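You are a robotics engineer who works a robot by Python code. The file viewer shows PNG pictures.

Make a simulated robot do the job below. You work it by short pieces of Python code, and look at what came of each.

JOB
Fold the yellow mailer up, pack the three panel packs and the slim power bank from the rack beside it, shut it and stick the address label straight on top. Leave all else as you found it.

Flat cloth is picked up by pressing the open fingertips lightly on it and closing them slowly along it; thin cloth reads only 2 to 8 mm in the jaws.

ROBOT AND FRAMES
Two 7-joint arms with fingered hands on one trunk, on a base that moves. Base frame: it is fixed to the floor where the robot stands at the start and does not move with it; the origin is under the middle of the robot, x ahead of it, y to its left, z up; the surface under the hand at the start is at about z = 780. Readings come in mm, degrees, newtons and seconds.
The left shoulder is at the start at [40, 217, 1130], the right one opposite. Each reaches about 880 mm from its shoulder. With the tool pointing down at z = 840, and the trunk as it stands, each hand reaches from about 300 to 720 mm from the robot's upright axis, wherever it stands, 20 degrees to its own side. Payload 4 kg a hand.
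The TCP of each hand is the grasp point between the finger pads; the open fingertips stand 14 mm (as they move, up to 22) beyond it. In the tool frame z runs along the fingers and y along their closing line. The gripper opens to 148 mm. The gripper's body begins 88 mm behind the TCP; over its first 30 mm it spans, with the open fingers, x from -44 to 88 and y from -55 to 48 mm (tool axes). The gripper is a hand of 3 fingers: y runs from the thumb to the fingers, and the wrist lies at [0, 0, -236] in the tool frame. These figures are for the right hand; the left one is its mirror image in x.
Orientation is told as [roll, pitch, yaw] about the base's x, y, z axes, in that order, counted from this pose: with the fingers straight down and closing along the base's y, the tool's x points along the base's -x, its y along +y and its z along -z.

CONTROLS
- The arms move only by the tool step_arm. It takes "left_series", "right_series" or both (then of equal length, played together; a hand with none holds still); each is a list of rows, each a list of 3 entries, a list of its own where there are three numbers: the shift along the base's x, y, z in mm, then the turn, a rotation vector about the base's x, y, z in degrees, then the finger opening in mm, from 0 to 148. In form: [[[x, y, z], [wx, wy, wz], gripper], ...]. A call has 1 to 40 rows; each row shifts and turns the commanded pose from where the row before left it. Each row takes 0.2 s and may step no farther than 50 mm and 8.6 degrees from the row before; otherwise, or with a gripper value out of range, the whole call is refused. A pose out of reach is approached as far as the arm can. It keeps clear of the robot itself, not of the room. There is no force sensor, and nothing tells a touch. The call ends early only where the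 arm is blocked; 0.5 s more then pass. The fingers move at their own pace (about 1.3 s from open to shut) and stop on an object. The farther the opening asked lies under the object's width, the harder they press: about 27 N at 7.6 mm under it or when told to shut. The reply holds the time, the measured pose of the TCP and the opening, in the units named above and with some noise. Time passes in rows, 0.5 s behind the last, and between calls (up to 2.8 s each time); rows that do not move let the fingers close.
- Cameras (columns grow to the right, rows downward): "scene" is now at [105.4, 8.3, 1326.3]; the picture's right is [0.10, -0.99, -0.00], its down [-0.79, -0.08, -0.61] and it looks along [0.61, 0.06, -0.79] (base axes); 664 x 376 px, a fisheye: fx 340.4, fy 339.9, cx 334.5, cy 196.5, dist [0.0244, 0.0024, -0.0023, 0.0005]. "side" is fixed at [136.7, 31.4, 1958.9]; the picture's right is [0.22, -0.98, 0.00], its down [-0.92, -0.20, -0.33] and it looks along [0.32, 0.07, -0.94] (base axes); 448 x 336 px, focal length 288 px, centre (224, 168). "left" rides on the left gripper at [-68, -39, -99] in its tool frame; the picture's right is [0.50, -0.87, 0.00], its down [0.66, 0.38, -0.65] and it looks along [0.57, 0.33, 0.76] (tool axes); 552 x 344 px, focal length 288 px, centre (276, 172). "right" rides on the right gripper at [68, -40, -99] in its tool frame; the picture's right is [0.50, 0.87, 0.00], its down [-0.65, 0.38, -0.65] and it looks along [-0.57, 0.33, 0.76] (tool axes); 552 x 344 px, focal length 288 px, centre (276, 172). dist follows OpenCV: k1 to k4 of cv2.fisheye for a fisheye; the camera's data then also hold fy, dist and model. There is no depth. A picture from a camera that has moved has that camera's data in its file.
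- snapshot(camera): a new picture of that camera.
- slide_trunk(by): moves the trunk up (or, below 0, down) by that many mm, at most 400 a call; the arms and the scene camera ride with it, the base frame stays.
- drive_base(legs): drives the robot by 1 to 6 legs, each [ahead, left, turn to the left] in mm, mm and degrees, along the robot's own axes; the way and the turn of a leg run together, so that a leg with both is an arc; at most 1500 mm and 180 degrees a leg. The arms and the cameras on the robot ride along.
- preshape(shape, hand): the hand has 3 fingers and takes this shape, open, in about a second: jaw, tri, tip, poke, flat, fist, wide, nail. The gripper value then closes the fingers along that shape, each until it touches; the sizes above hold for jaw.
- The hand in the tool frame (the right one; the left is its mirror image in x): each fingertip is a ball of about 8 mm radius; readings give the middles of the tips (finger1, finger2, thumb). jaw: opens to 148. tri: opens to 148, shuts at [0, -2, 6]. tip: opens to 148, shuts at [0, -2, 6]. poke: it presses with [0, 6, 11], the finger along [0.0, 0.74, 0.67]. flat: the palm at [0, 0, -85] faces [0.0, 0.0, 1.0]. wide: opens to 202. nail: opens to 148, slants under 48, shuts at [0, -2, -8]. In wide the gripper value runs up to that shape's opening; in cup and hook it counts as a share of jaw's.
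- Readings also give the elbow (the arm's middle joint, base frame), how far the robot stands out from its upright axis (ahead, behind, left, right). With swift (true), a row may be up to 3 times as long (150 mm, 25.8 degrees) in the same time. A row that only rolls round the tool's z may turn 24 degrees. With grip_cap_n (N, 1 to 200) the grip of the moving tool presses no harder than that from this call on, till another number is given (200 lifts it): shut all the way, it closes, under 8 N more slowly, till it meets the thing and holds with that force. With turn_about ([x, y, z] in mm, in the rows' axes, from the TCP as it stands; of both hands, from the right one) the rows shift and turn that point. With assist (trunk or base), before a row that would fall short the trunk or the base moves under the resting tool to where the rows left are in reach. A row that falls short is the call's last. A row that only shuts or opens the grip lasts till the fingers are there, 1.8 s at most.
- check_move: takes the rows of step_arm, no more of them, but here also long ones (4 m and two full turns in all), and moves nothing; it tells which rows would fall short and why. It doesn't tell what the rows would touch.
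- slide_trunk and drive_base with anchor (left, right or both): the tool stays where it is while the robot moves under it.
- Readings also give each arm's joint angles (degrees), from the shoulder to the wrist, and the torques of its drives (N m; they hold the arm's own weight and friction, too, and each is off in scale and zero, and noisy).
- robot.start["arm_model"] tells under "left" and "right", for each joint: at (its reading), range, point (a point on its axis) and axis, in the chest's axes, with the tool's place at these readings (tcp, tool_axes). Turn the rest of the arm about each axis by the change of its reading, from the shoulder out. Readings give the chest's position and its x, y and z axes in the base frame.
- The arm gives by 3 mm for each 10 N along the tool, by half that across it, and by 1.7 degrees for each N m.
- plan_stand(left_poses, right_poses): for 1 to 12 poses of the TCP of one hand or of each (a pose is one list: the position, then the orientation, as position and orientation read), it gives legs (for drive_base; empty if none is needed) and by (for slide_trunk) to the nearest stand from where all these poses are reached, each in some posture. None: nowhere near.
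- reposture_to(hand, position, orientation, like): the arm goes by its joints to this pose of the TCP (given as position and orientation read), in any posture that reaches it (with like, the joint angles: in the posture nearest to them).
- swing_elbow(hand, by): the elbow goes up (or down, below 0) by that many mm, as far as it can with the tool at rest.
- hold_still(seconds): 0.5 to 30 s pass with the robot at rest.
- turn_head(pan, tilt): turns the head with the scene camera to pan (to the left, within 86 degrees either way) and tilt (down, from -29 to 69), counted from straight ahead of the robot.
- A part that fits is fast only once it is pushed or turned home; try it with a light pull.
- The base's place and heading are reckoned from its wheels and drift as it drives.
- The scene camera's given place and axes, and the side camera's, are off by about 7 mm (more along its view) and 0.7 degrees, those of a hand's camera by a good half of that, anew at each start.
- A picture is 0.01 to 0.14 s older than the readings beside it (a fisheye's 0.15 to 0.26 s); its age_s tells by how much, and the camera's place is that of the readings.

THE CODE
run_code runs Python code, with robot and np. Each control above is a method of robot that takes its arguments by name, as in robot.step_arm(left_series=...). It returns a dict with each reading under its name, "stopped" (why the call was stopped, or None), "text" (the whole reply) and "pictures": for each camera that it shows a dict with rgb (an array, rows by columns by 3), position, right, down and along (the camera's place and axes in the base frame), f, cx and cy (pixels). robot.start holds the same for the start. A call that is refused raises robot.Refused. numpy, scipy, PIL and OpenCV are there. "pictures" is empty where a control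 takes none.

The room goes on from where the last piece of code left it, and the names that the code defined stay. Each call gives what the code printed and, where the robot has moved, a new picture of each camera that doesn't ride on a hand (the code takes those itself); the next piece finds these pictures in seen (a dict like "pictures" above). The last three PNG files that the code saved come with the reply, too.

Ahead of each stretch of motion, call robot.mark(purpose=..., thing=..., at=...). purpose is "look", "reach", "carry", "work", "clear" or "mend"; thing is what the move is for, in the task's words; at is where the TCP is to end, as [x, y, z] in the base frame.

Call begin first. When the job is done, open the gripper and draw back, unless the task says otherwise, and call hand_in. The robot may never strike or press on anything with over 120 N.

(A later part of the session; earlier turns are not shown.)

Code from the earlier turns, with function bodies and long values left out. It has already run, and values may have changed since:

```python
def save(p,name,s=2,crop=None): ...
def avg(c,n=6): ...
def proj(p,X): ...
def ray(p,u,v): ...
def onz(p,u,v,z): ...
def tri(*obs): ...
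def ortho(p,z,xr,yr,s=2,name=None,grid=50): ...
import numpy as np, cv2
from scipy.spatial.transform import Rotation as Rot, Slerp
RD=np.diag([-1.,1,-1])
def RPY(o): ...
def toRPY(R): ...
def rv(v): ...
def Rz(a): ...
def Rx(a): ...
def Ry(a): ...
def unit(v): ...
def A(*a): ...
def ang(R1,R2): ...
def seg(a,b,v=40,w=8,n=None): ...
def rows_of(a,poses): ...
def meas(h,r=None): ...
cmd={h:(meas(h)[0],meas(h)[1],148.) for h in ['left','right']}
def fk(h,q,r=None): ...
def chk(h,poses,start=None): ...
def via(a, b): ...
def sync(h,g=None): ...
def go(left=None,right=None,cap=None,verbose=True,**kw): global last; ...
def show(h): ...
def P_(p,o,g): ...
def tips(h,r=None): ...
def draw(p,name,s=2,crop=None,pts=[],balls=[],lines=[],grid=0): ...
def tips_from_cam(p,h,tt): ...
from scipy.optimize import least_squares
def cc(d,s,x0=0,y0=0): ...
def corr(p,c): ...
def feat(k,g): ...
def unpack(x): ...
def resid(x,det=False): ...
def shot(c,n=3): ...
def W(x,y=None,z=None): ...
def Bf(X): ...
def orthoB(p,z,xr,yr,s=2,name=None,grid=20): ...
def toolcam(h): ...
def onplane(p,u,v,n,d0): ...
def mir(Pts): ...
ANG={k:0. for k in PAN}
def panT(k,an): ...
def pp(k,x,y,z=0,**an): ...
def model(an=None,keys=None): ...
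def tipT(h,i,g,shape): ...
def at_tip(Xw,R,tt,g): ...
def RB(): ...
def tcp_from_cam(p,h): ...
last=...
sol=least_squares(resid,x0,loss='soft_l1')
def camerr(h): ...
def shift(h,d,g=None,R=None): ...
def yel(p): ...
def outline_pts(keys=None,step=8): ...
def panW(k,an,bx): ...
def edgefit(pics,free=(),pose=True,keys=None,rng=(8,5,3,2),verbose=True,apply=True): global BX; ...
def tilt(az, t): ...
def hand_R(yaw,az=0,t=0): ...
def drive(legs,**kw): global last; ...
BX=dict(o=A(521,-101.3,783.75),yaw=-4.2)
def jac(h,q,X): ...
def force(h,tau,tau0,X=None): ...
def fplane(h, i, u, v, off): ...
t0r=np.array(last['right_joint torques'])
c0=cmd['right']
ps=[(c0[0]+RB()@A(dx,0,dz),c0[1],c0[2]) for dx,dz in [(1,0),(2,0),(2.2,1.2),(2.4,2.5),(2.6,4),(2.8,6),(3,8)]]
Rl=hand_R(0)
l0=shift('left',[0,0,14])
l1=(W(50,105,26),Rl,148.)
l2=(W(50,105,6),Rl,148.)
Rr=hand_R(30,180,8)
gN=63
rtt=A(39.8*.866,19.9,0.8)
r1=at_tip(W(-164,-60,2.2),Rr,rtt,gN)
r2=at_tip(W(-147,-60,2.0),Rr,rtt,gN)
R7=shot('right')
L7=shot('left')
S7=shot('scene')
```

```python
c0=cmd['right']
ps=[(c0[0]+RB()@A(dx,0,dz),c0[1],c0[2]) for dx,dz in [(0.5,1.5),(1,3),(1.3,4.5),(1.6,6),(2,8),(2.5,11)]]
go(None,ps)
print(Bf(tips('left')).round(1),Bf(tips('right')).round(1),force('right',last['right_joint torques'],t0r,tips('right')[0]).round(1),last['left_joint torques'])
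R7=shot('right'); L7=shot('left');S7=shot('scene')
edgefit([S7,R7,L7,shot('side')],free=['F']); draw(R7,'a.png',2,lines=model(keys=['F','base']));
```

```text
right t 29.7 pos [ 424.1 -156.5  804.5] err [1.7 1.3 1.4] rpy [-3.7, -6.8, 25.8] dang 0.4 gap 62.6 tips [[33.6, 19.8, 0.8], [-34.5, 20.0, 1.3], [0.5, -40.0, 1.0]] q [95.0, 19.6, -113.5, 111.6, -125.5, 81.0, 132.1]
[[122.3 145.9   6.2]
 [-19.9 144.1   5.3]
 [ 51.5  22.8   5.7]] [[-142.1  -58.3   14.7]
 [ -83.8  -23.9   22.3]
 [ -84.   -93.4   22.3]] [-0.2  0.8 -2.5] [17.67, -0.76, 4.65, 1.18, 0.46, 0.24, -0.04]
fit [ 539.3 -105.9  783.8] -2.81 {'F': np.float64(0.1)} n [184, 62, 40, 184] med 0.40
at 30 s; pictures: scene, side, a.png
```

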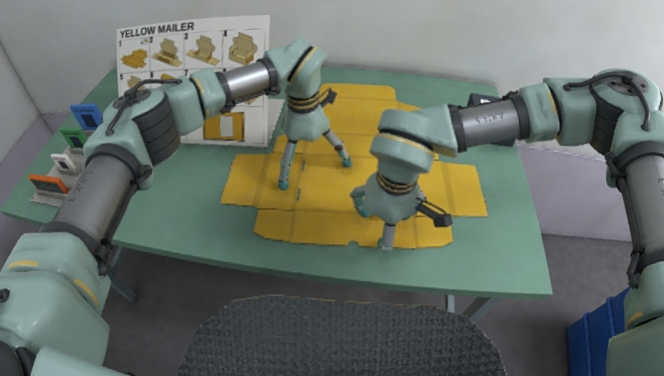

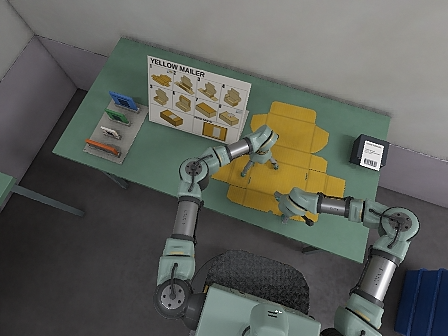

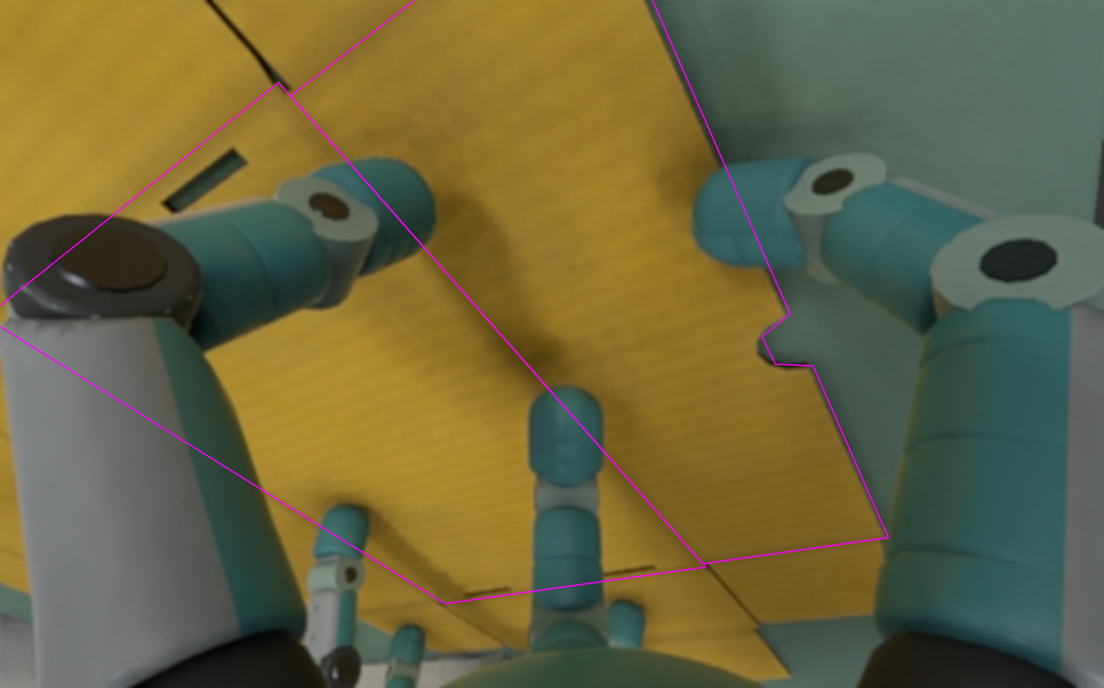

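```python
ANG['F']=0
robot.mark(purpose='work',thing='yellow mailer',at=list(cmd['left'][0]+RB()@A(-90,0,0)))
r1=shift('right',RB()@A(-30,0,6))
go(seg(cmd['left'],shift('left',RB()@A(-30,0,0)),n=3),seg(cmd['right'],r1,n=3))
print(last['left_joint torques'])
def refit(cams=('scene','side'),free=(),scan=None,**kw):
    global PICS,BX
    PICS={c:shot(c) for c in cams}
    if scan is not None:
        best=None; b0=dict(BX)
        for d in scan:
            BX=dict(b0); BX['o']=b0['o']+RB()@A(*d,0)
            sc=sum(maskscore(p) for p in PICS.values() if p['cam'] in('scene','side'))
            if best is None or sc>best[0]: best=(sc,dict(BX),d)
        BX=best[1]; print('scan',best[2])
    return edgefit(list(PICS.values()),free=free,**kw)
def maskscore(p,an=None):
    y=yel(p)>0.17; m=np.zeros(y.shape,np.uint8)
    for L in model(an):
        Q=np.concatenate([np.linspace(L[i],L[i+1],4) for i in range(len(L)-1)])
        cv2.fillPoly(m,[np.round((proj(p,Q)-.5)*16).astype(np.int32)],1,8,4)
    return (y&(m>0)).sum()/y.sum()
refit(scan=[(dx,0) for dx in range(-32,5,4)]);
```

```text
left t 31.0 pos [559.8  -3.8 796.9] err [-0.4  0.4  7.1] rpy [-0.1, -0.2, -4.3] dang 0.3 gap 147.3 tips [[-71.3, 40.3, 6.2], [71.2, 41.3, 5.4], [-0.1, -81.8, 6.0]] q [79.5, 20.2, -88.8, 74.2, -130.9, 102.1, -67.6]
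right t 31.0 pos [ 392.7 -155.4  809.7] err [0.3 0.9 0.6] rpy [-3.7, -6.9, 25.8] dang 0.3 gap 62.5 tips [[33.5, 20.4, -0.4], [-34.5, 20.0, 1.3], [0.5, -40.0, 1.0]] q [95.4, 20.0, -113.1, 118.2, -128.1, 83.2, 137.4]
[15.9, 0.14, 5.79, 1.44, 0.28, 0.16, 0.09]
scan (-20, 0)
fit [ 522.9 -105.3  783.8] -1.71 {} n [172, 184] med 0.35
at 31 s; pictures: scene, side
```

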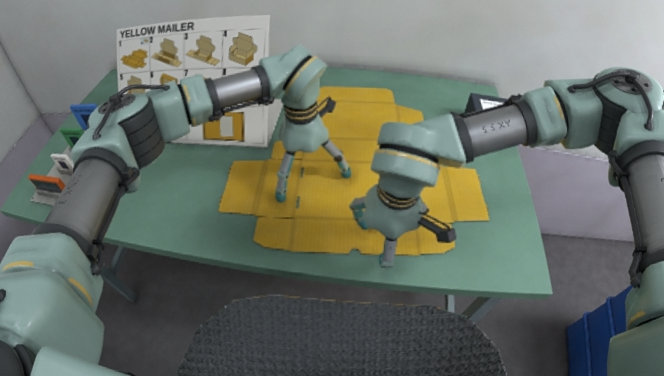

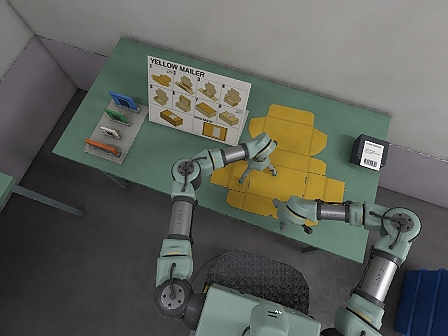

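```python
Rl=Rz(-4.5)@cmd['left'][1]
l1=(cmd['left'][0]+Rz(-5)@A(-72,0,0),Rl,148.)
Rr=Rz(-5.5)@tilt(205,22)@Rz(55)@RD; gN=44; rtt=A(30.7*.866,15.3,-7)
r1=at_tip(A(275,-160,803),Rr,rtt,gN)
print(chk('right',seg(cmd['right'],r1,n=7))[:200])
robot.mark(purpose='work',thing='yellow mailer',at=list(l1[0]))
go(seg(cmd['left'],l1,n=7),seg(cmd['right'],r1,n=7))
BX['yaw']-=3
refit(scan=[(dx,dy) for dx in range(-90,-30,5) for dy in (-5,0,5)])
R8=shot('right'); draw(R8,'a.png',2,lines=model(keys=['F','base']))
print(Bf(tips('left')).round(1),Bf(tips('right')).round(1))
```

```text
every row is in reach
right fingertips at the last pose, as now bent (base frame): [[270.0, -160.0, 794.0], [310.0, -110.0, 815.0], [334.0, -174.0, 815.0]]
left t 33.0 pos [488.4   2.3 795.9] err [-0.1  0.2  6.1] rpy [-0.1, -0.2, -8.7] dang 0.4 gap 147.3 tips [[-70.8, 41.7, 5.7], [71.3, 41.7, 5.6], [-0.1, -81.8, 6.0]] q [77.4, 26.8, -88.8, 94.9, -134.8, 104.4, -58.8]
right t 33.0 pos [ 308.6 -148.5  807.3] err [ 4.3  1.1 -0.7] rpy [-11.1, -18.5, 51.0] dang 0.6 gap 42.4 tips [[25.4, 14.9, -9.2], [-26.8, 14.6, -9.1], [-0.1, -30.4, -8.4]] q [95.8, 16.5, -124.2, 144.3, -162.0, 89.3, 148.4]
scan (-35, 5)
fit [ 493.9 -101.4  783.8] 0.42 {} n [147, 218] med 0.32
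[[ 71.8 133.7   6.6]
 [-68.5 156.2   6.2]
 [-17.6  22.9   6.3]] [[-214.8  -55.4   21.3]
 [-183.2  -17.4   37.9]
 [-166.6  -67.    36.9]]
at 33 s; pictures: scene, side, a.png
```

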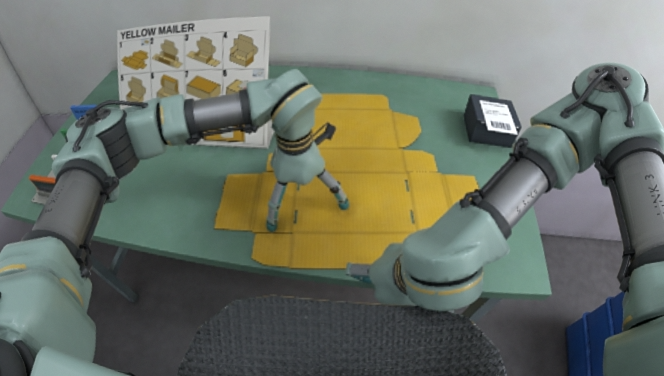

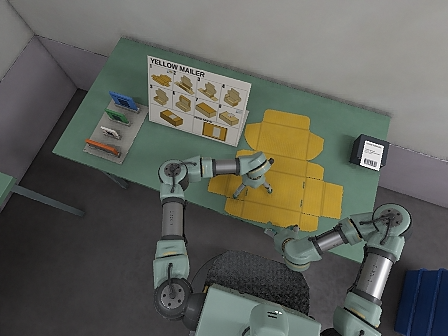

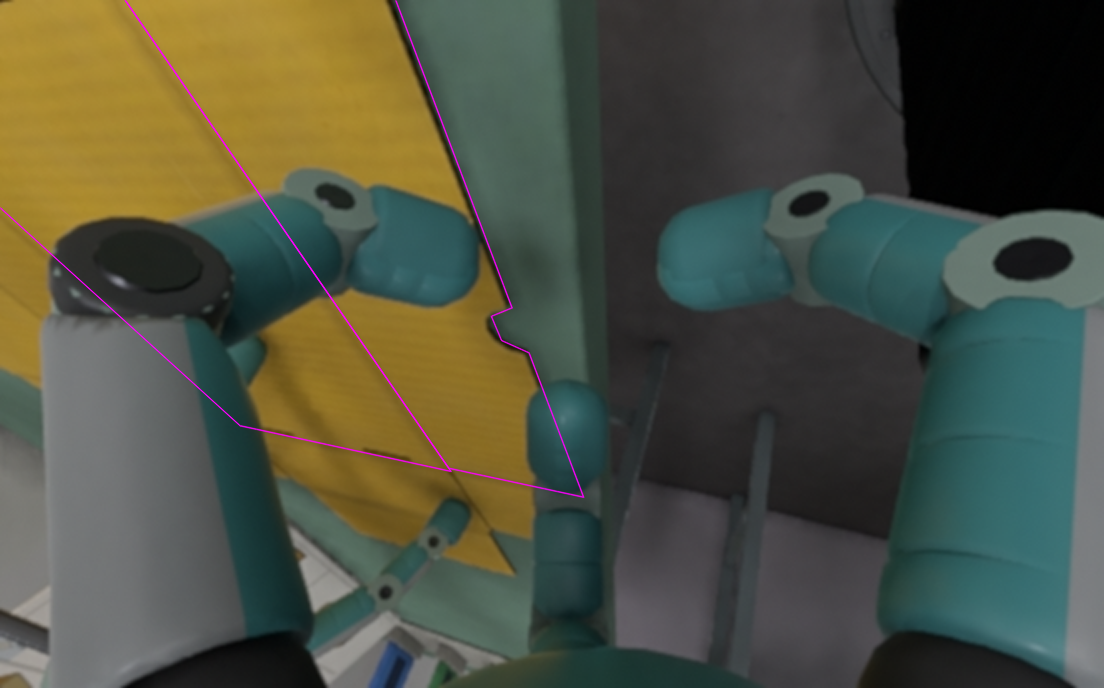

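```python
BX['o'][2]=782.0   # top of the board, by touch
sync('right'); 
Rr=hand_R(90,0,7); gN=48; rtt=A(0,-32.7,-6.5)
r0=shift('right',[25,-10,25],g=48); r0=(r0[0],seg(r0,(r0[0],Rr,48),n=5)[0][1],48.)
r1=at_tip(W(92,-235,24),Rr,rtt,gN); r2=at_tip(W(90,-235,4.5),Rr,rtt,gN)
robot.mark(purpose='reach',thing='yellow mailer right flap',at=list(r2[0]))
path=[r0]+seg(r0,r1,v=48,w=8.3)+seg(r1,r2,n=2)
print(len(path),chk('right',path)[:150])
go(None,path)
print(Bf(tips('right')).round(1))
R8=shot('right'); draw(R8,'a.png',2,lines=model());
```

```text
9 every row is in reach
right fingertips at the last pose, as now bent (base frame): [[537.0, -361.0, 795.0], [537.0, -310.0, 795.0], [582.0, -336.0, 78
Traceback (most recent call last):
  File "code39", line 10, in <module>
    go(None,path)
    ~~^^^^^^^^^^^
  File "code8", line 11, in go
    last=robot.step_arm(**args,**kw)
Refused: row 1 steps farther than a row can; nothing moved
at 33 s; pictures: scene, side
```

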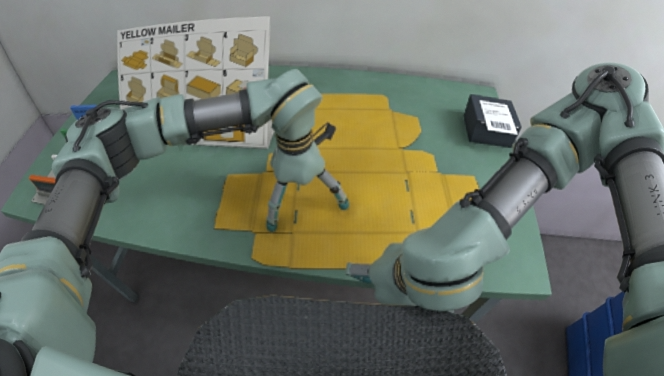

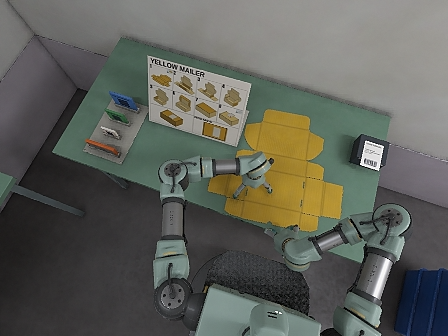

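```python
from scipy.interpolate import PchipInterpolator
def flow(a,wps,v=45,w=8.2,n=None,ease=True):
    """smooth path from pose a through the waypoints, rows within v mm and w deg"""
    K=[a]+list(wps)
    d=[max(np.linalg.norm(K[i+1][0]-K[i][0])/v,ang(K[i][1],K[i+1][1])/w,abs(K[i+1][2]-K[i][2])/30,1e-3) for i in range(len(K)-1)]
    s=np.r_[0,np.cumsum(d)]
    if len(K)>2: fp=PchipInterpolator(s,np.array([k[0] for k in K]))
    else: fp=lambda t: K[0][0]+(K[1][0]-K[0][0])*t/s[-1]
    fr=Slerp(s,Rot.from_matrix(np.array([k[1] for k in K])))
    ev=lambda t:(np.array(fp(t)),fr(min(t,s[-1])).as_matrix(),float(np.interp(t,s,[k[2] for k in K])))
    ts=np.linspace(0,s[-1],200); Q=[ev(t) for t in ts]
    c=np.r_[0,np.cumsum([max(np.linalg.norm(Q[i+1][0]-Q[i][0])/v,ang(Q[i][1],Q[i+1][1])/w,abs(Q[i+1][2]-Q[i][2])/30,1e-9) for i in range(199)])]
    N=max(n or 1,int(np.ceil(c[-1]-1e-6)))
    out=[ev(float(np.interp(c[-1]*k/N,c,ts))) for k in range(1,N+1)]; out[-1]=K[-1]; return out
def rebias(h,tol=1.6):
    """in free air: fold a steady offset between reading and my commanded pose into the latter"""
    e=meas(h)[0]-cmd[h][0]
    if np.linalg.norm(e)>tol: cmd[h]=(cmd[h][0]+0.8*e,cmd[h][1],cmd[h][2])
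r0=(cmd['right'][0]+A(40,-20,25),seg(cmd['right'],r1,n=6)[0][1],48.)
go(None,flow(cmd['right'],[r0,r1]))
rebias('right')
go(None,seg(cmd['right'],r2,n=2))
print(Bf(tips('right')).round(1))
R8=shot('right'); draw(R8,'a.png',2,lines=model());
```

```text
right t 35.3 pos [ 552.1 -335.7  805.4] err [-2.3  0.2  1.9] rpy [7.3, 0.0, 90.0] dang 0.5 gap 48.1 tips [[28.2, 15.6, -9.5], [-27.8, 15.7, -8.7], [-0.2, -31.2, -7.3]] q [97.4, 21.9, -127.6, 61.1, -85.7, 83.3, 1.5]
right t 37.1 pos [ 554.1 -335.1  783.9] err [ 1.7  0.9 -0.1] rpy [7.1, 0.1, 90.0] dang 0.4 gap 48.1 tips [[28.2, 15.6, -9.5], [-27.8, 15.7, -8.7], [-0.2, -31.2, -7.3]] q [94.9, 21.3, -127.4, 59.6, -86.1, 81.4, 2.0]
[[  44.  -262.2   13.3]
 [  44.2 -206.2   12.4]
 [  90.3 -234.2    5.3]]
at 37 s; pictures: scene, side, a.png
```

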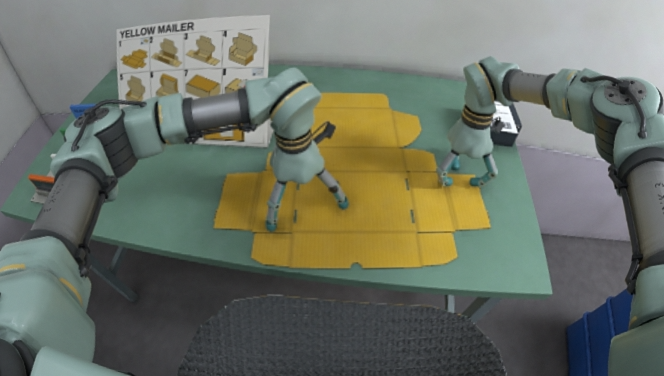

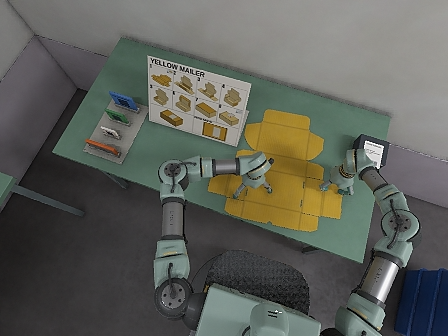

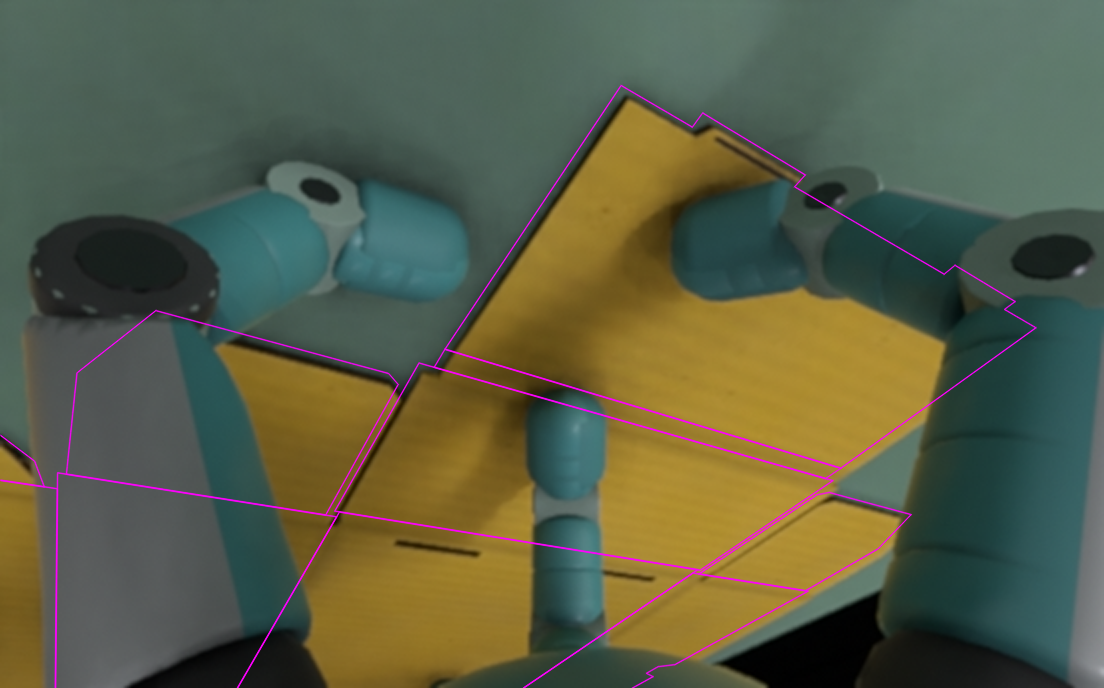

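```python
a=shift('right',[-9,0,-2]); b_=(a[0]+A(-75,-4,0),a[1],a[2])
l1=(cmd['left'][0]+A(-38,4,0),Rz(-6)@cmd['left'][1],148.)
robot.mark(purpose='work',thing='yellow mailer',at=list(b_[0]))
go([cmd['left']]+seg(cmd['left'],l1,n=6),[a]+seg(a,b_,n=6))
BX['yaw']-=8
refit(scan=[(dx,dy) for dx in range(-70,-20,5) for dy in (-10,-5,0,5,10)])
R8=shot('right'); draw(R8,'a.png',2,lines=model())
print(Bf(tips('left')).round(1),Bf(tips('right')).round(1))
TE=lambda y: 316.7+(y+150.7)*0.112   # table's front edge
for y in (-118,-40,40,118): X=W(-152,y,0); print(y,round(TE(X[1])-X[0],1))
```

```text
left t 39.1 pos [449.9   5.9 794.3] err [-0.6 -0.2  4.5] rpy [0.1, 0.0, -14.9] dang 0.2 gap 145.8 tips [[-70.3, 40.9, 6.0], [71.3, 41.7, 5.6], [-0.2, -81.6, 4.8]] q [76.8, 29.4, -89.1, 104.6, -136.4, 105.9, -58.7]
right t 39.1 pos [ 470.1 -340.   783. ] err [ 1.7 -0.   1. ] rpy [6.6, 0.0, 90.1] dang 0.5 gap 48.6 tips [[28.2, 15.6, -9.5], [-27.8, 15.7, -8.7], [-0.5, -30.6, -8.0]] q [98.6, 33.4, -126.1, 88.4, -96.6, 75.1, 22.3]
scan (-45, -5)
fit [452.5 -99.5 782. ] -7.12 {} n [198, 194] med 0.48
[[ 59.5 135.3   6.4]
 [-80.6 155.3   6.8]
 [-26.5  23.4   7.4]] [[  36.5 -266.2   12.2]
 [  29.3 -210.7   11.4]
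 [  78.3 -232.     5.4]]
-118 24.4
-40 23.4
40 22.4
118 21.4
at 39 s; pictures: scene, side, a.png
```

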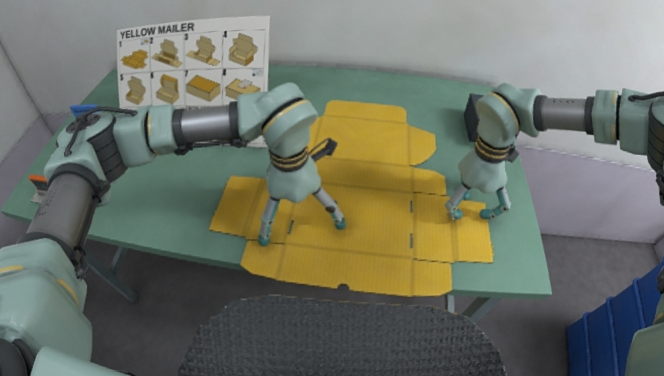

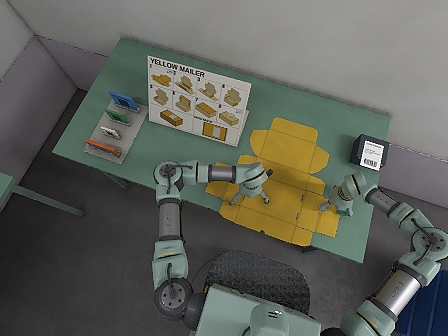

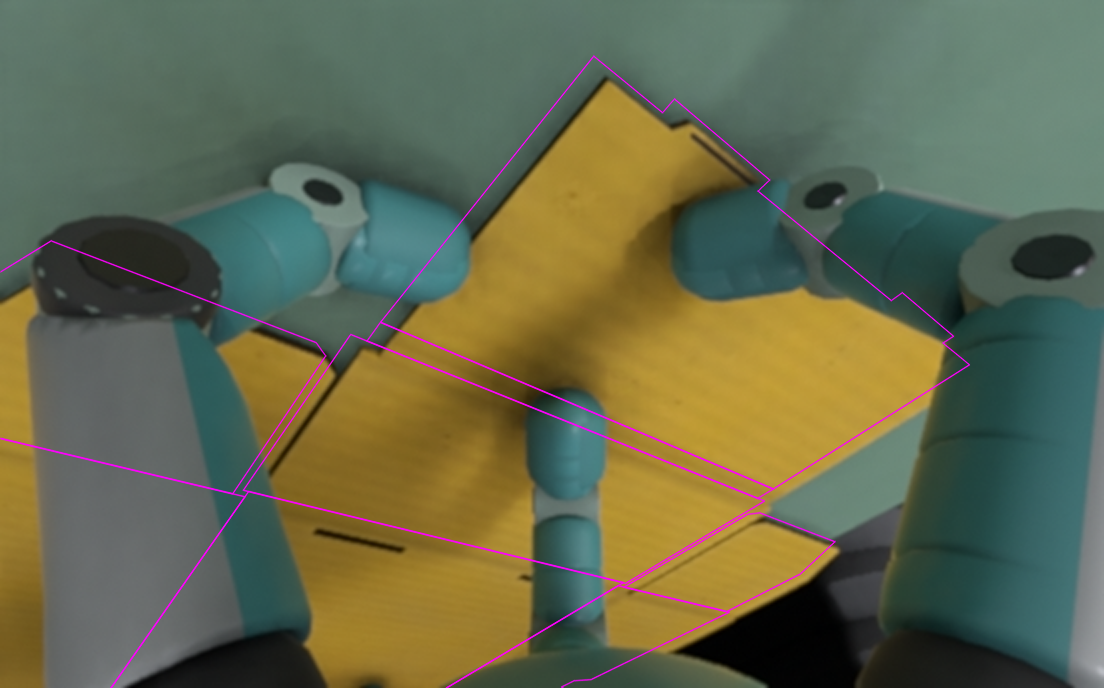

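```python
_r=resid
def resid2(x): return np.r_[_r(x),(x[26]-782.0)/0.15]
sol=least_squares(resid2,sol.x,loss='soft_l1'); C,b,od,g,pn=unpack(sol.x); CAL=C
print({k:np.round(v,2).tolist() for k,v in C.items()},b)
refit(cams=('scene','side','right','left'))
def mid_f(h,g,shape='jaw'): return (tipT(h,0,g,shape)+tipT(h,1,g,shape))/2
gF=80
Rl=hand_R(90,180,22); ltt=mid_f('left',gF)
l0=shift('left',[-8,0,22]); 
l1=at_tip(W(-170,55,22),Rl,ltt,gF); l2=at_tip(W(-169,55,-10),Rl,ltt,gF)
lp=flow(cmd['left'],[l0,l1,l2])
r0=shift('right',RB()@A(2,4,16)); Rr=hand_R(90)
r1=(W(38,-112,30),Rr,148.); r2=(W(38,-112,9),Rr,148.)
rp=flow(cmd['right'],[r0,r1],n=11)+seg(r1,r2,n=3)
print(len(lp),len(rp),chk('left',lp)[:300]); print(chk('right',rp)[:100])
```

```text
{'right': [-4.51, 6.69, -0.0, -0.19, 0.1, 0.08], 'left': [-0.39, 1.17, 8.43, 0.63, 0.26, -0.03], 'scene': [2.24, 1.42, -4.25, 0.08, 0.26, 0.66], 'side': [0.15, -0.03, 3.17, -0.08, -0.47, -0.26]} [ 517.16653784 -100.90600771  782.03145374   -5.11528468]
fit [452.3 -98.4 782. ] -7.23 {} n [199, 193, 30, 40] med 0.44
14 14 left hand would fall short: row 12 (row 12: joint 4, 5 at its end (1 is at the shoulder); short by 5.0 mm and 6.0 degrees; another posture of the arm reaches the last pose; with assist the robot looks for a place from which the rows are in reach)
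left fingertips at the last pose, as now bent (base f
every row is in reach
right fingertips at the last pose, as now bent (base frame): [[457.0, -240.0,
at 39 s; pictures: scene, side
```

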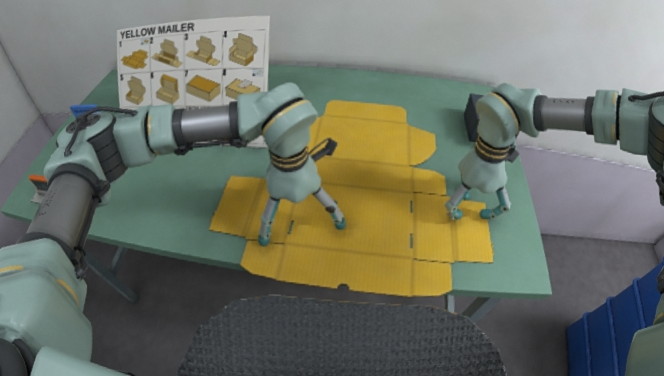

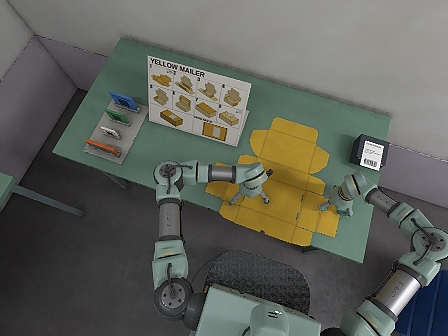

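```python
for y,t,az,gF in [(50,14,180,104),(45,16,180,96),(40,12,180,110),(40,18,180,90)]:
    Rl=hand_R(90,az,t); ltt=mid_f('left',gF)
    l1=at_tip(W(-169,y,22),Rl,ltt,gF); l2=at_tip(W(-168,y,-9),Rl,ltt,gF)
    lp=flow(cmd['left'],[l0,l1,l2]); print(y,t,gF,Bf(l2[0]+Rl@tipT('left',2,gF,'jaw')).round(0),chk('left',lp)[:130].replace('\n',' '))
```

```text
50 14 104 [-80.  50.  13.] every row is in reach left fingertips at the last pose, as now bent (base frame): [[290.0, 43.0, 775.0], [272.0, -97.0, 775.0], [3
45 16 96 [-87.  45.  14.] every row is in reach left fingertips at the last pose, as now bent (base frame): [[287.0, 38.0, 774.0], [270.0, -102.0, 774.0], [
40 12 110 [-75.  40.  11.] every row is in reach left fingertips at the last pose, as now bent (base frame): [[290.0, 32.0, 776.0], [273.0, -108.0, 776.0], [
40 18 90 [-92.  40.  16.] every row is in reach left fingertips at the last pose, as now bent (base frame): [[285.0, 33.0, 773.0], [268.0, -107.0, 773.0], [
at 39 s; pictures: scene, side
```

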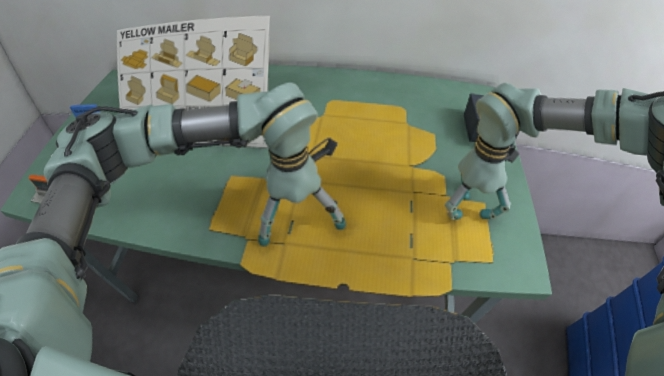

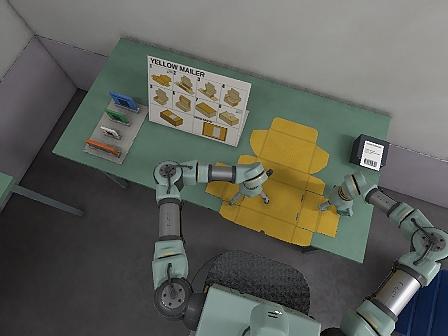

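```python
gF=90; yF=28; Rl=hand_R(90,180,18); ltt=mid_f('left',gF)
l1=at_tip(W(-169,yF,22),Rl,ltt,gF); l2=at_tip(W(-168,yF,-10),Rl,ltt,gF)
lp=flow(cmd['left'],[l0,l1,l2])
r1=(W(38,-125,30),Rr,148.); r2=(W(38,-125,9),Rr,148.)
rp=flow(cmd['right'],[r0,r1],n=len(lp)-3)+seg(r1,r2,n=3)
robot.mark(purpose='reach',thing='yellow mailer front wall',at=list(l2[0]))
go(lp,rp)
print(Bf(tips('left')).round(1),Bf(tips('right')).round(1))
refit(cams=('scene','side','right','left'))
draw(PICS['left'],'a.png',2,lines=model(keys=['F','base']));draw(PICS['right'],'b.png',2,lines=model(keys=['F','base']));
```

```text
left t 42.5 pos [311.3 -52.2 790.1] err [-1.1  0.3  3.9] rpy [-17.9, 0.2, 83.0] dang 0.3 gap 90.2 tips [[-46.0, 27.3, 6.1], [45.6, 26.9, 6.7], [0.2, -52.3, 5.9]] q [80.0, 15.5, -107.9, 137.6, -164.8, 114.1, 84.9]
right t 42.5 pos [ 474.  -227.5  794.6] err [-0.2 -0.3  3.6] rpy [-0.3, 0.1, 82.5] dang 0.4 gap 147.6 tips [[71.6, 42.0, 5.1], [-70.6, 41.2, 5.2], [-0.3, -82.6, 6.1]] q [98.4, 23.1, -121.8, 94.7, -104.1, 71.8, 51.4]
[[-169.9   74.    -6.3]
 [-169.   -17.6   -6.4]
 [ -94.1   28.2   18.6]] [[  -4.5 -196.7    7.4]
 [  -3.   -54.5    7.1]
 [ 120.4 -125.4    6.9]]
fit [452.2 -98.7 782. ] -7.14 {} n [183, 205, 61, 41] med 0.54
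at 42 s; pictures: scene, side, a.png, b.png
```

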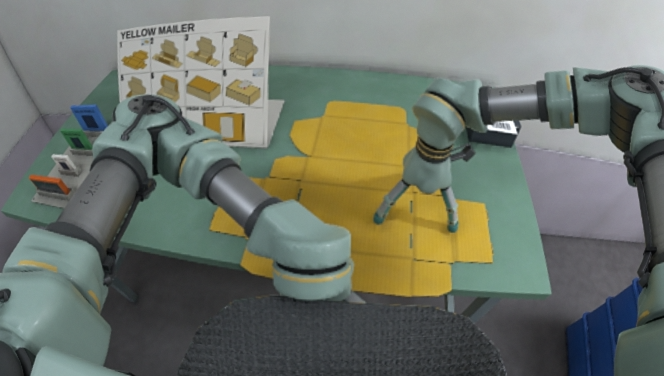

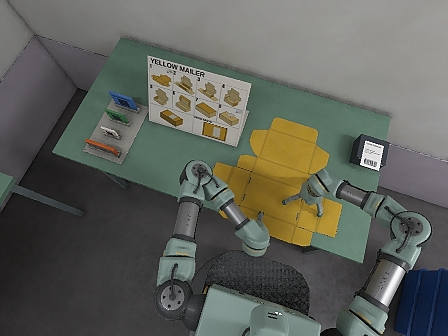

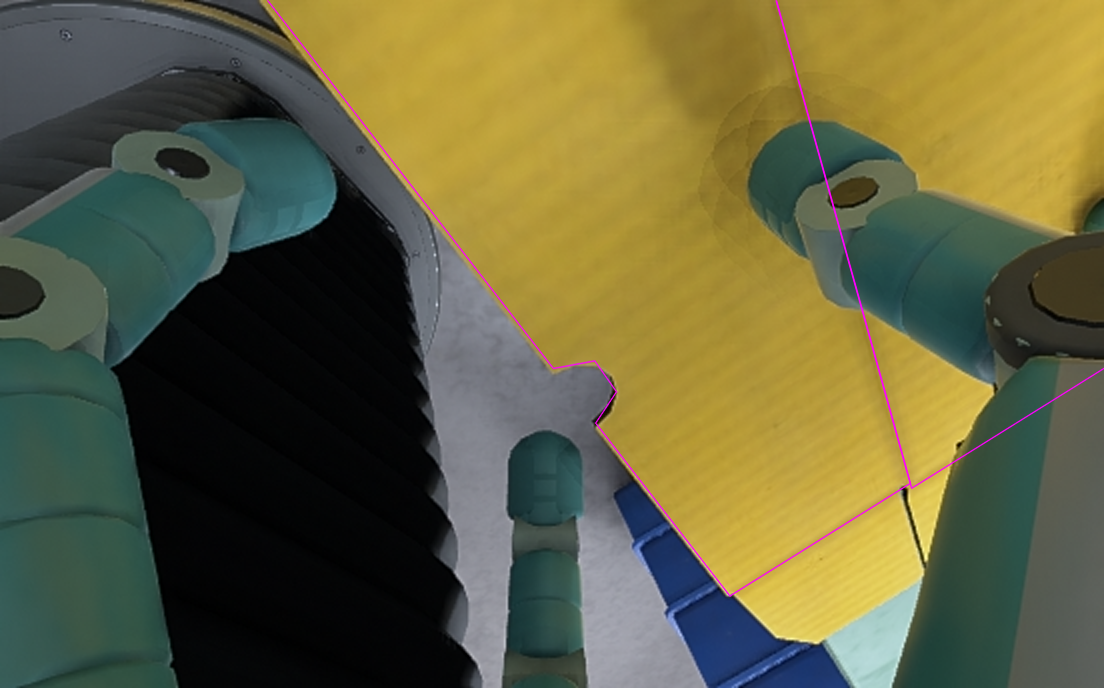

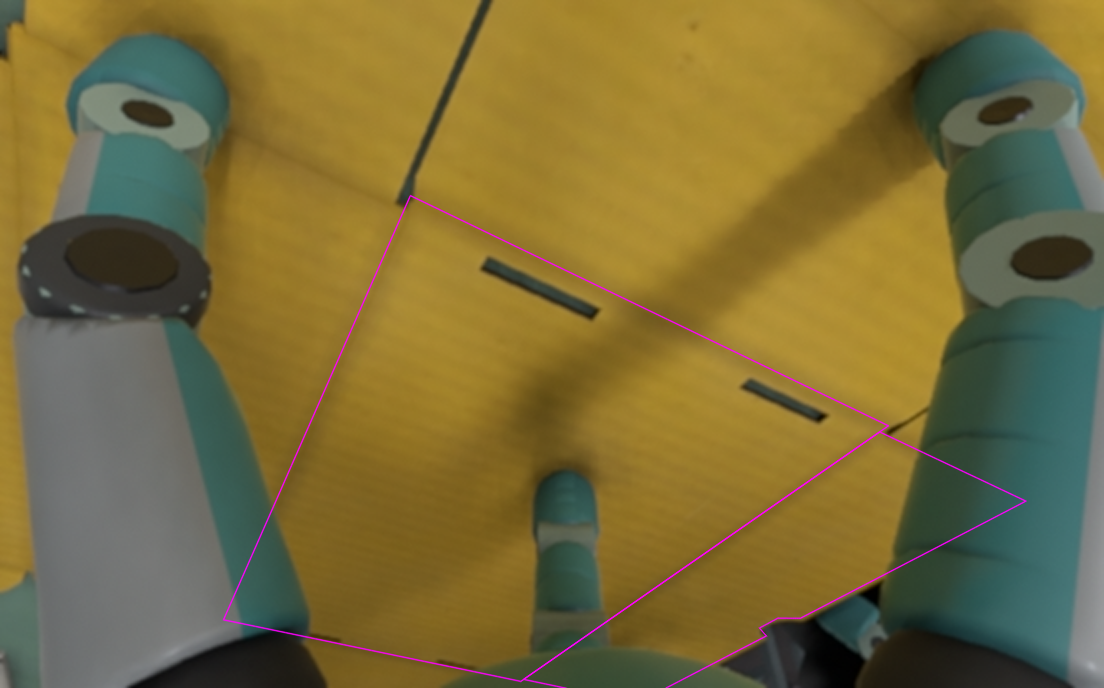

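```python
def Fpose(th,s=65,n=9.5,g=90,t=None,y=28,lean=0):
    c,sn=np.cos(np.radians(th)),np.sin(np.radians(th))
    X=A(-77-s*c-n*sn,y,-1+s*sn-n*c)
    if t is None: t=np.interp(th,[0,90,130],[18,6,2])
    R=RB()@tilt(90,lean)@tilt(180,t)@Rz(90)@RD
    return at_tip(W(X),R,mid_f('left',g),g)
a=at_tip(W(-156,28,-12),cmd['left'][1],ltt,90); b_=at_tip(W(-146,28,-10),cmd['left'][1],ltt,90)
lp=[a,b_]+[Fpose(th,s=np.interp(th,[0,50],[67,63])) for th in (8,18,29,40,50)]
robot.mark(purpose='work',thing='yellow mailer front wall',at=list(lp[-1][0]))
go(lp)
ANG['F']=50
refit(cams=('scene','side','right','left'),free=['F'])
print(Bf(tips('left')).round(1),last['left_joint torques'])
draw(PICS['left'],'a.png',2,lines=model(keys=['F','base','eFR']));draw(PICS['right'],'b.png',2,lines=model(keys=['F','base','eFR']));
```

```text
left t 44.5 pos [354.5 -57.1 837.4] err [-2.2  1.4  2.9] rpy [-10.9, 0.2, 82.8] dang 0.5 gap 89.2 tips [[-44.9, 25.0, 6.2], [44.7, 25.7, 5.9], [0.2, -52.3, 5.9]] q [87.7, 19.6, -99.7, 128.8, -141.8, 104.5, 75.1]
fit [459.1 -98.6 782. ] -8.65 {'F': np.float64(44.2)} n [173, 216, 9, 54] med 0.47
[[-134.2   69.6   44.4]
 [-132.6  -20.    44.9]
 [ -57.2   26.5   59.5]] [16.96, 0.61, 7.89, -1.9, -1.57, -0.7, 0.17]
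at 45 s; pictures: scene, side, a.png, b.png
```

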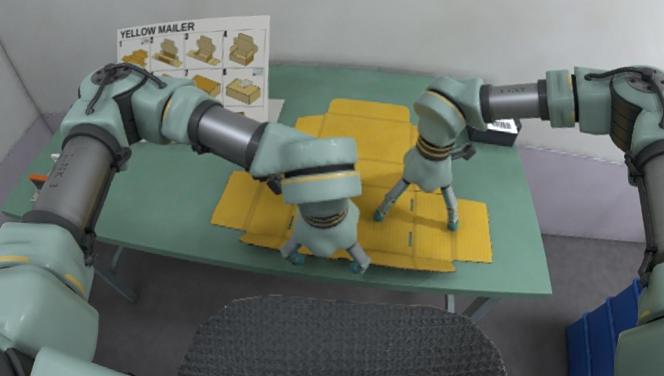

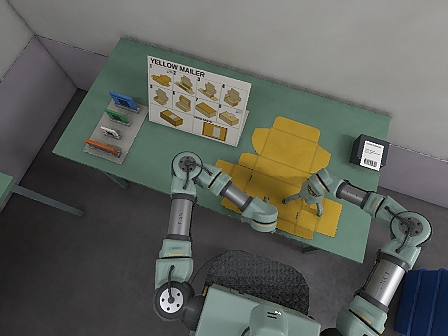

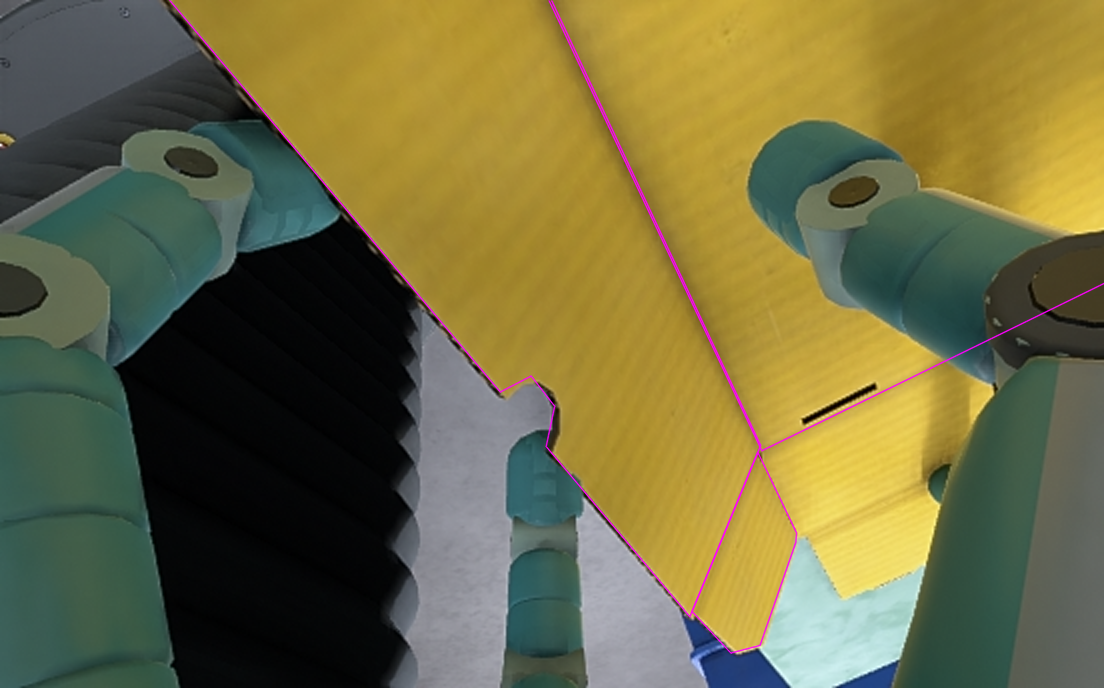

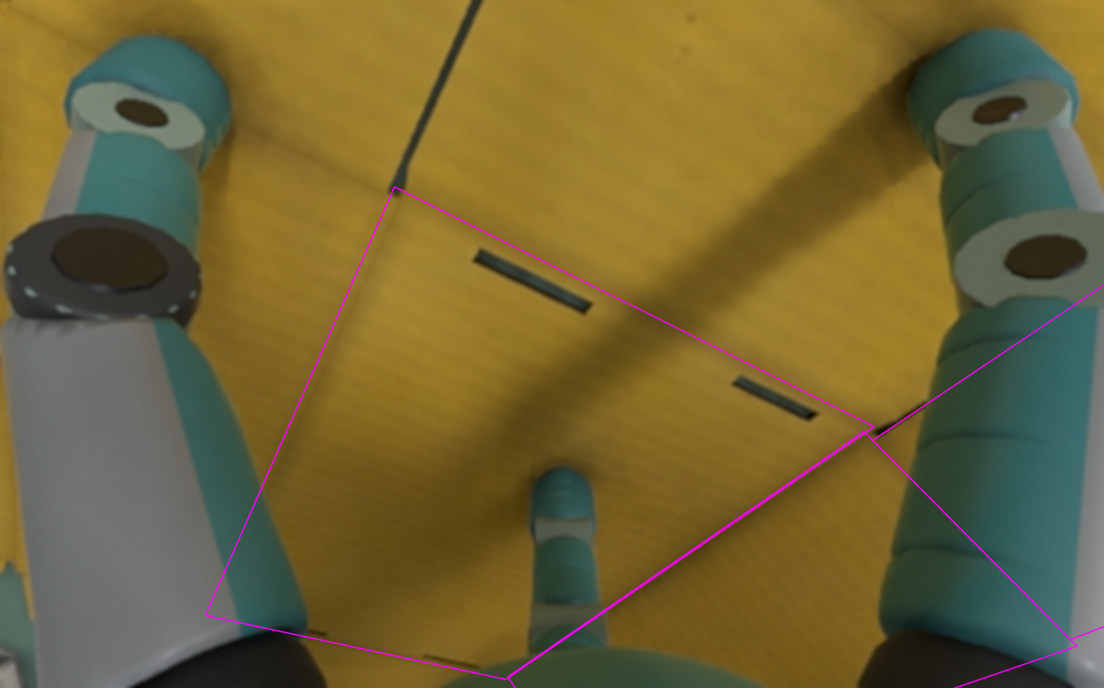

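```python
TQ=[]
print(force('left',last['left_joint torques'],A(15,0.5,6.5,1.0,-0.2,-0.1,0),tips('left')[:2].mean(0)).round(1))
lp=[cmd['left']]+[Fpose(th,s=s) for th,s in ((50,63),(58,61),(68,60),(79,60),(90,60))]
robot.mark(purpose='work',thing='yellow mailer front wall',at=list(lp[-1][0]))
go(lp,seg(cmd['right'],shift('right',[0,0,-7]),n=2))
ANG['F']=86
refit(cams=('scene','side','right','left'),free=['F'])
print(Bf(tips('left')).round(1),last['left_joint torques'],last['right_joint torques'])
print(force('left',last['left_joint torques'],A(15,0.5,6.5,1.0,-0.2,-0.1,0),tips('left')[:2].mean(0)).round(1))
draw(PICS['left'],'a.png',2,lines=model(keys=['F','base','eFR']));draw(PICS['scene'],'b.png',3,crop=(180,80,520,320),lines=model());
```

```text
[-6.1  1.3  0.1]
left t 46.4 pos [400.7 -62.8 853.7] err [-2.8 -1.   3.7] rpy [-5.8, 0.3, 81.4] dang 0.4 gap 90.8 tips [[-46.5, 26.6, 5.9], [47.5, 25.5, 5.7], [0.2, -52.3, 5.9]] q [89.5, 20.8, -96.7, 115.8, -130.6, 100.9, 60.2]
right t 46.4 pos [ 477.6 -226.2  794.2] err [ 3.4  1.  10.2] rpy [-0.3, 0.1, 82.4] dang 0.5 gap 148.2 tips [[71.5, 42.1, 5.7], [-72.8, 42.4, 6.9], [-0.3, -82.6, 6.1]] q [98.4, 22.9, -121.7, 94.1, -103.9, 72.0, 51.1]
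fit [460.1 -98.7 782. ] -8.81 {'F': np.float64(83.6)} n [235, 244, 14, 64] med 0.47
[[-90.2  72.8  62.9]
 [-88.8 -21.2  63.7]
 [-11.5  26.4  71.1]] [17.13, 0.43, 6.85, -1.29, -0.94, -0.26, 0.14] [5.68, -1.23, 0.38, 0.38, 0.1, -0.2, -0.2]
[-3.5 -1.  -1.8]
at 46 s; pictures: scene, side, a.png, b.png
```

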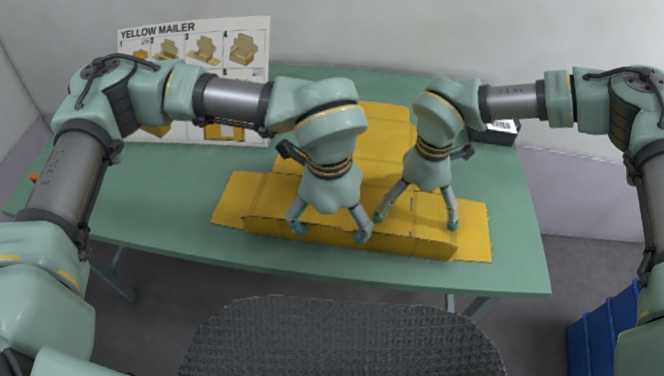

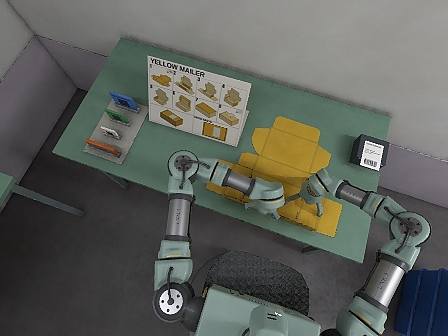

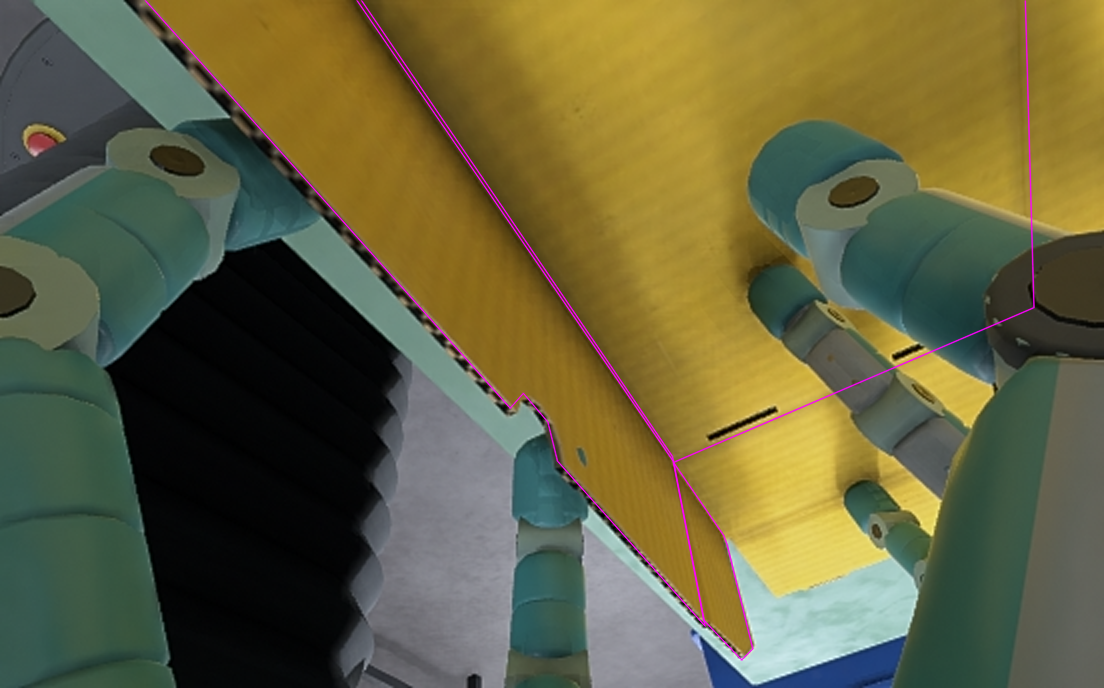

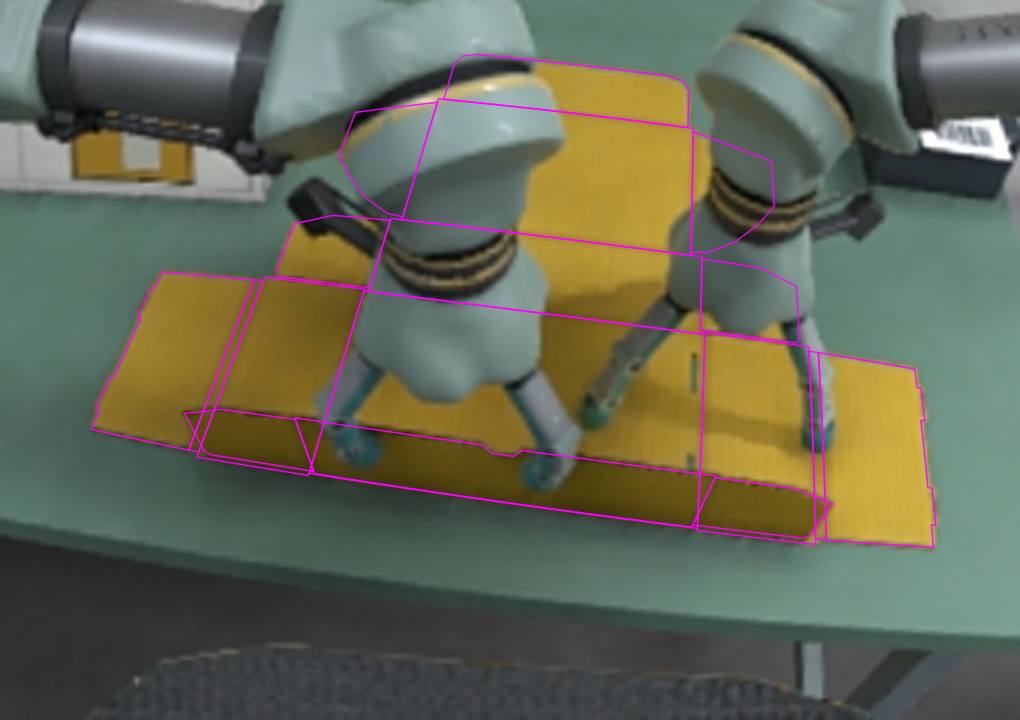

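```python
lp=[Fpose(th,s=57,n=6,g=g_) for th,g_ in ((99,80),(110,72),(119,66),(125,66))]
robot.mark(purpose='work',thing='yellow mailer front wall',at=list(lp[-1][0]))
go(lp)
ANG['F']=122
refit(cams=('scene','side','right','left'),free=['F'])
print(Bf(tips('left')).round(1),force('left',last['left_joint torques'],A(17,0.5,6.8,0.8,-0.1,-0.05,0),tips('left')[:2].mean(0)).round(1))
draw(PICS['left'],'a.png',2,lines=model(keys=['F','base','eFR']))
go([Fpose(th,s=57,n=6,g=66) for th in (108,90,72)])
ANG['F']=90
PICS={c:shot(c) for c in ('scene','left')}
print(Bf(tips('left')).round(1),last['left_joint torques'])
draw(PICS['left'],'b.png',2,lines=model(keys=['F','base','eFR']));
```

```text
left t 47.8 pos [434.2 -67.3 843.1] err [-1.7 -0.7  4.9] rpy [-2.3, 0.0, 81.6] dang 0.5 gap 48.8 tips [[-17.4, 12.0, 1.8], [17.5, 12.0, 0.7], [-0.6, -26.6, 2.6]] q [88.7, 19.4, -97.1, 104.8, -126.1, 99.4, 51.2]
fit [459.8 -98.5 782. ] -8.9 {'F': np.float64(114.8)} n [251, 280, 10, 106] med 0.51
[[-42.2  44.1  58.8]
 [-41.9   9.2  59.9]
 [ -3.4  27.7  59.6]] [-1.4  0.2  1.2]
left t 50.6 pos [383.2 -58.3 847.4] err [-1.2  0.   4.9] rpy [-8.3, 0.3, 81.1] dang 0.3 gap 66.3 tips [[-35.6, 20.3, 4.7], [35.4, 20.8, 5.3], [-0.4, -40.4, 6.4]] q [88.8, 21.2, -97.9, 121.6, -135.2, 101.4, 65.8]
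[[-101.3   63.4   57.6]
 [-101.7   -7.6   57.3]
 [ -41.    28.2   64.9]] [15.48, -0.3, 7.04, -0.15, -0.21, -0.15, -0.04]
at 51 s; pictures: scene, side, a.png, b.png
```

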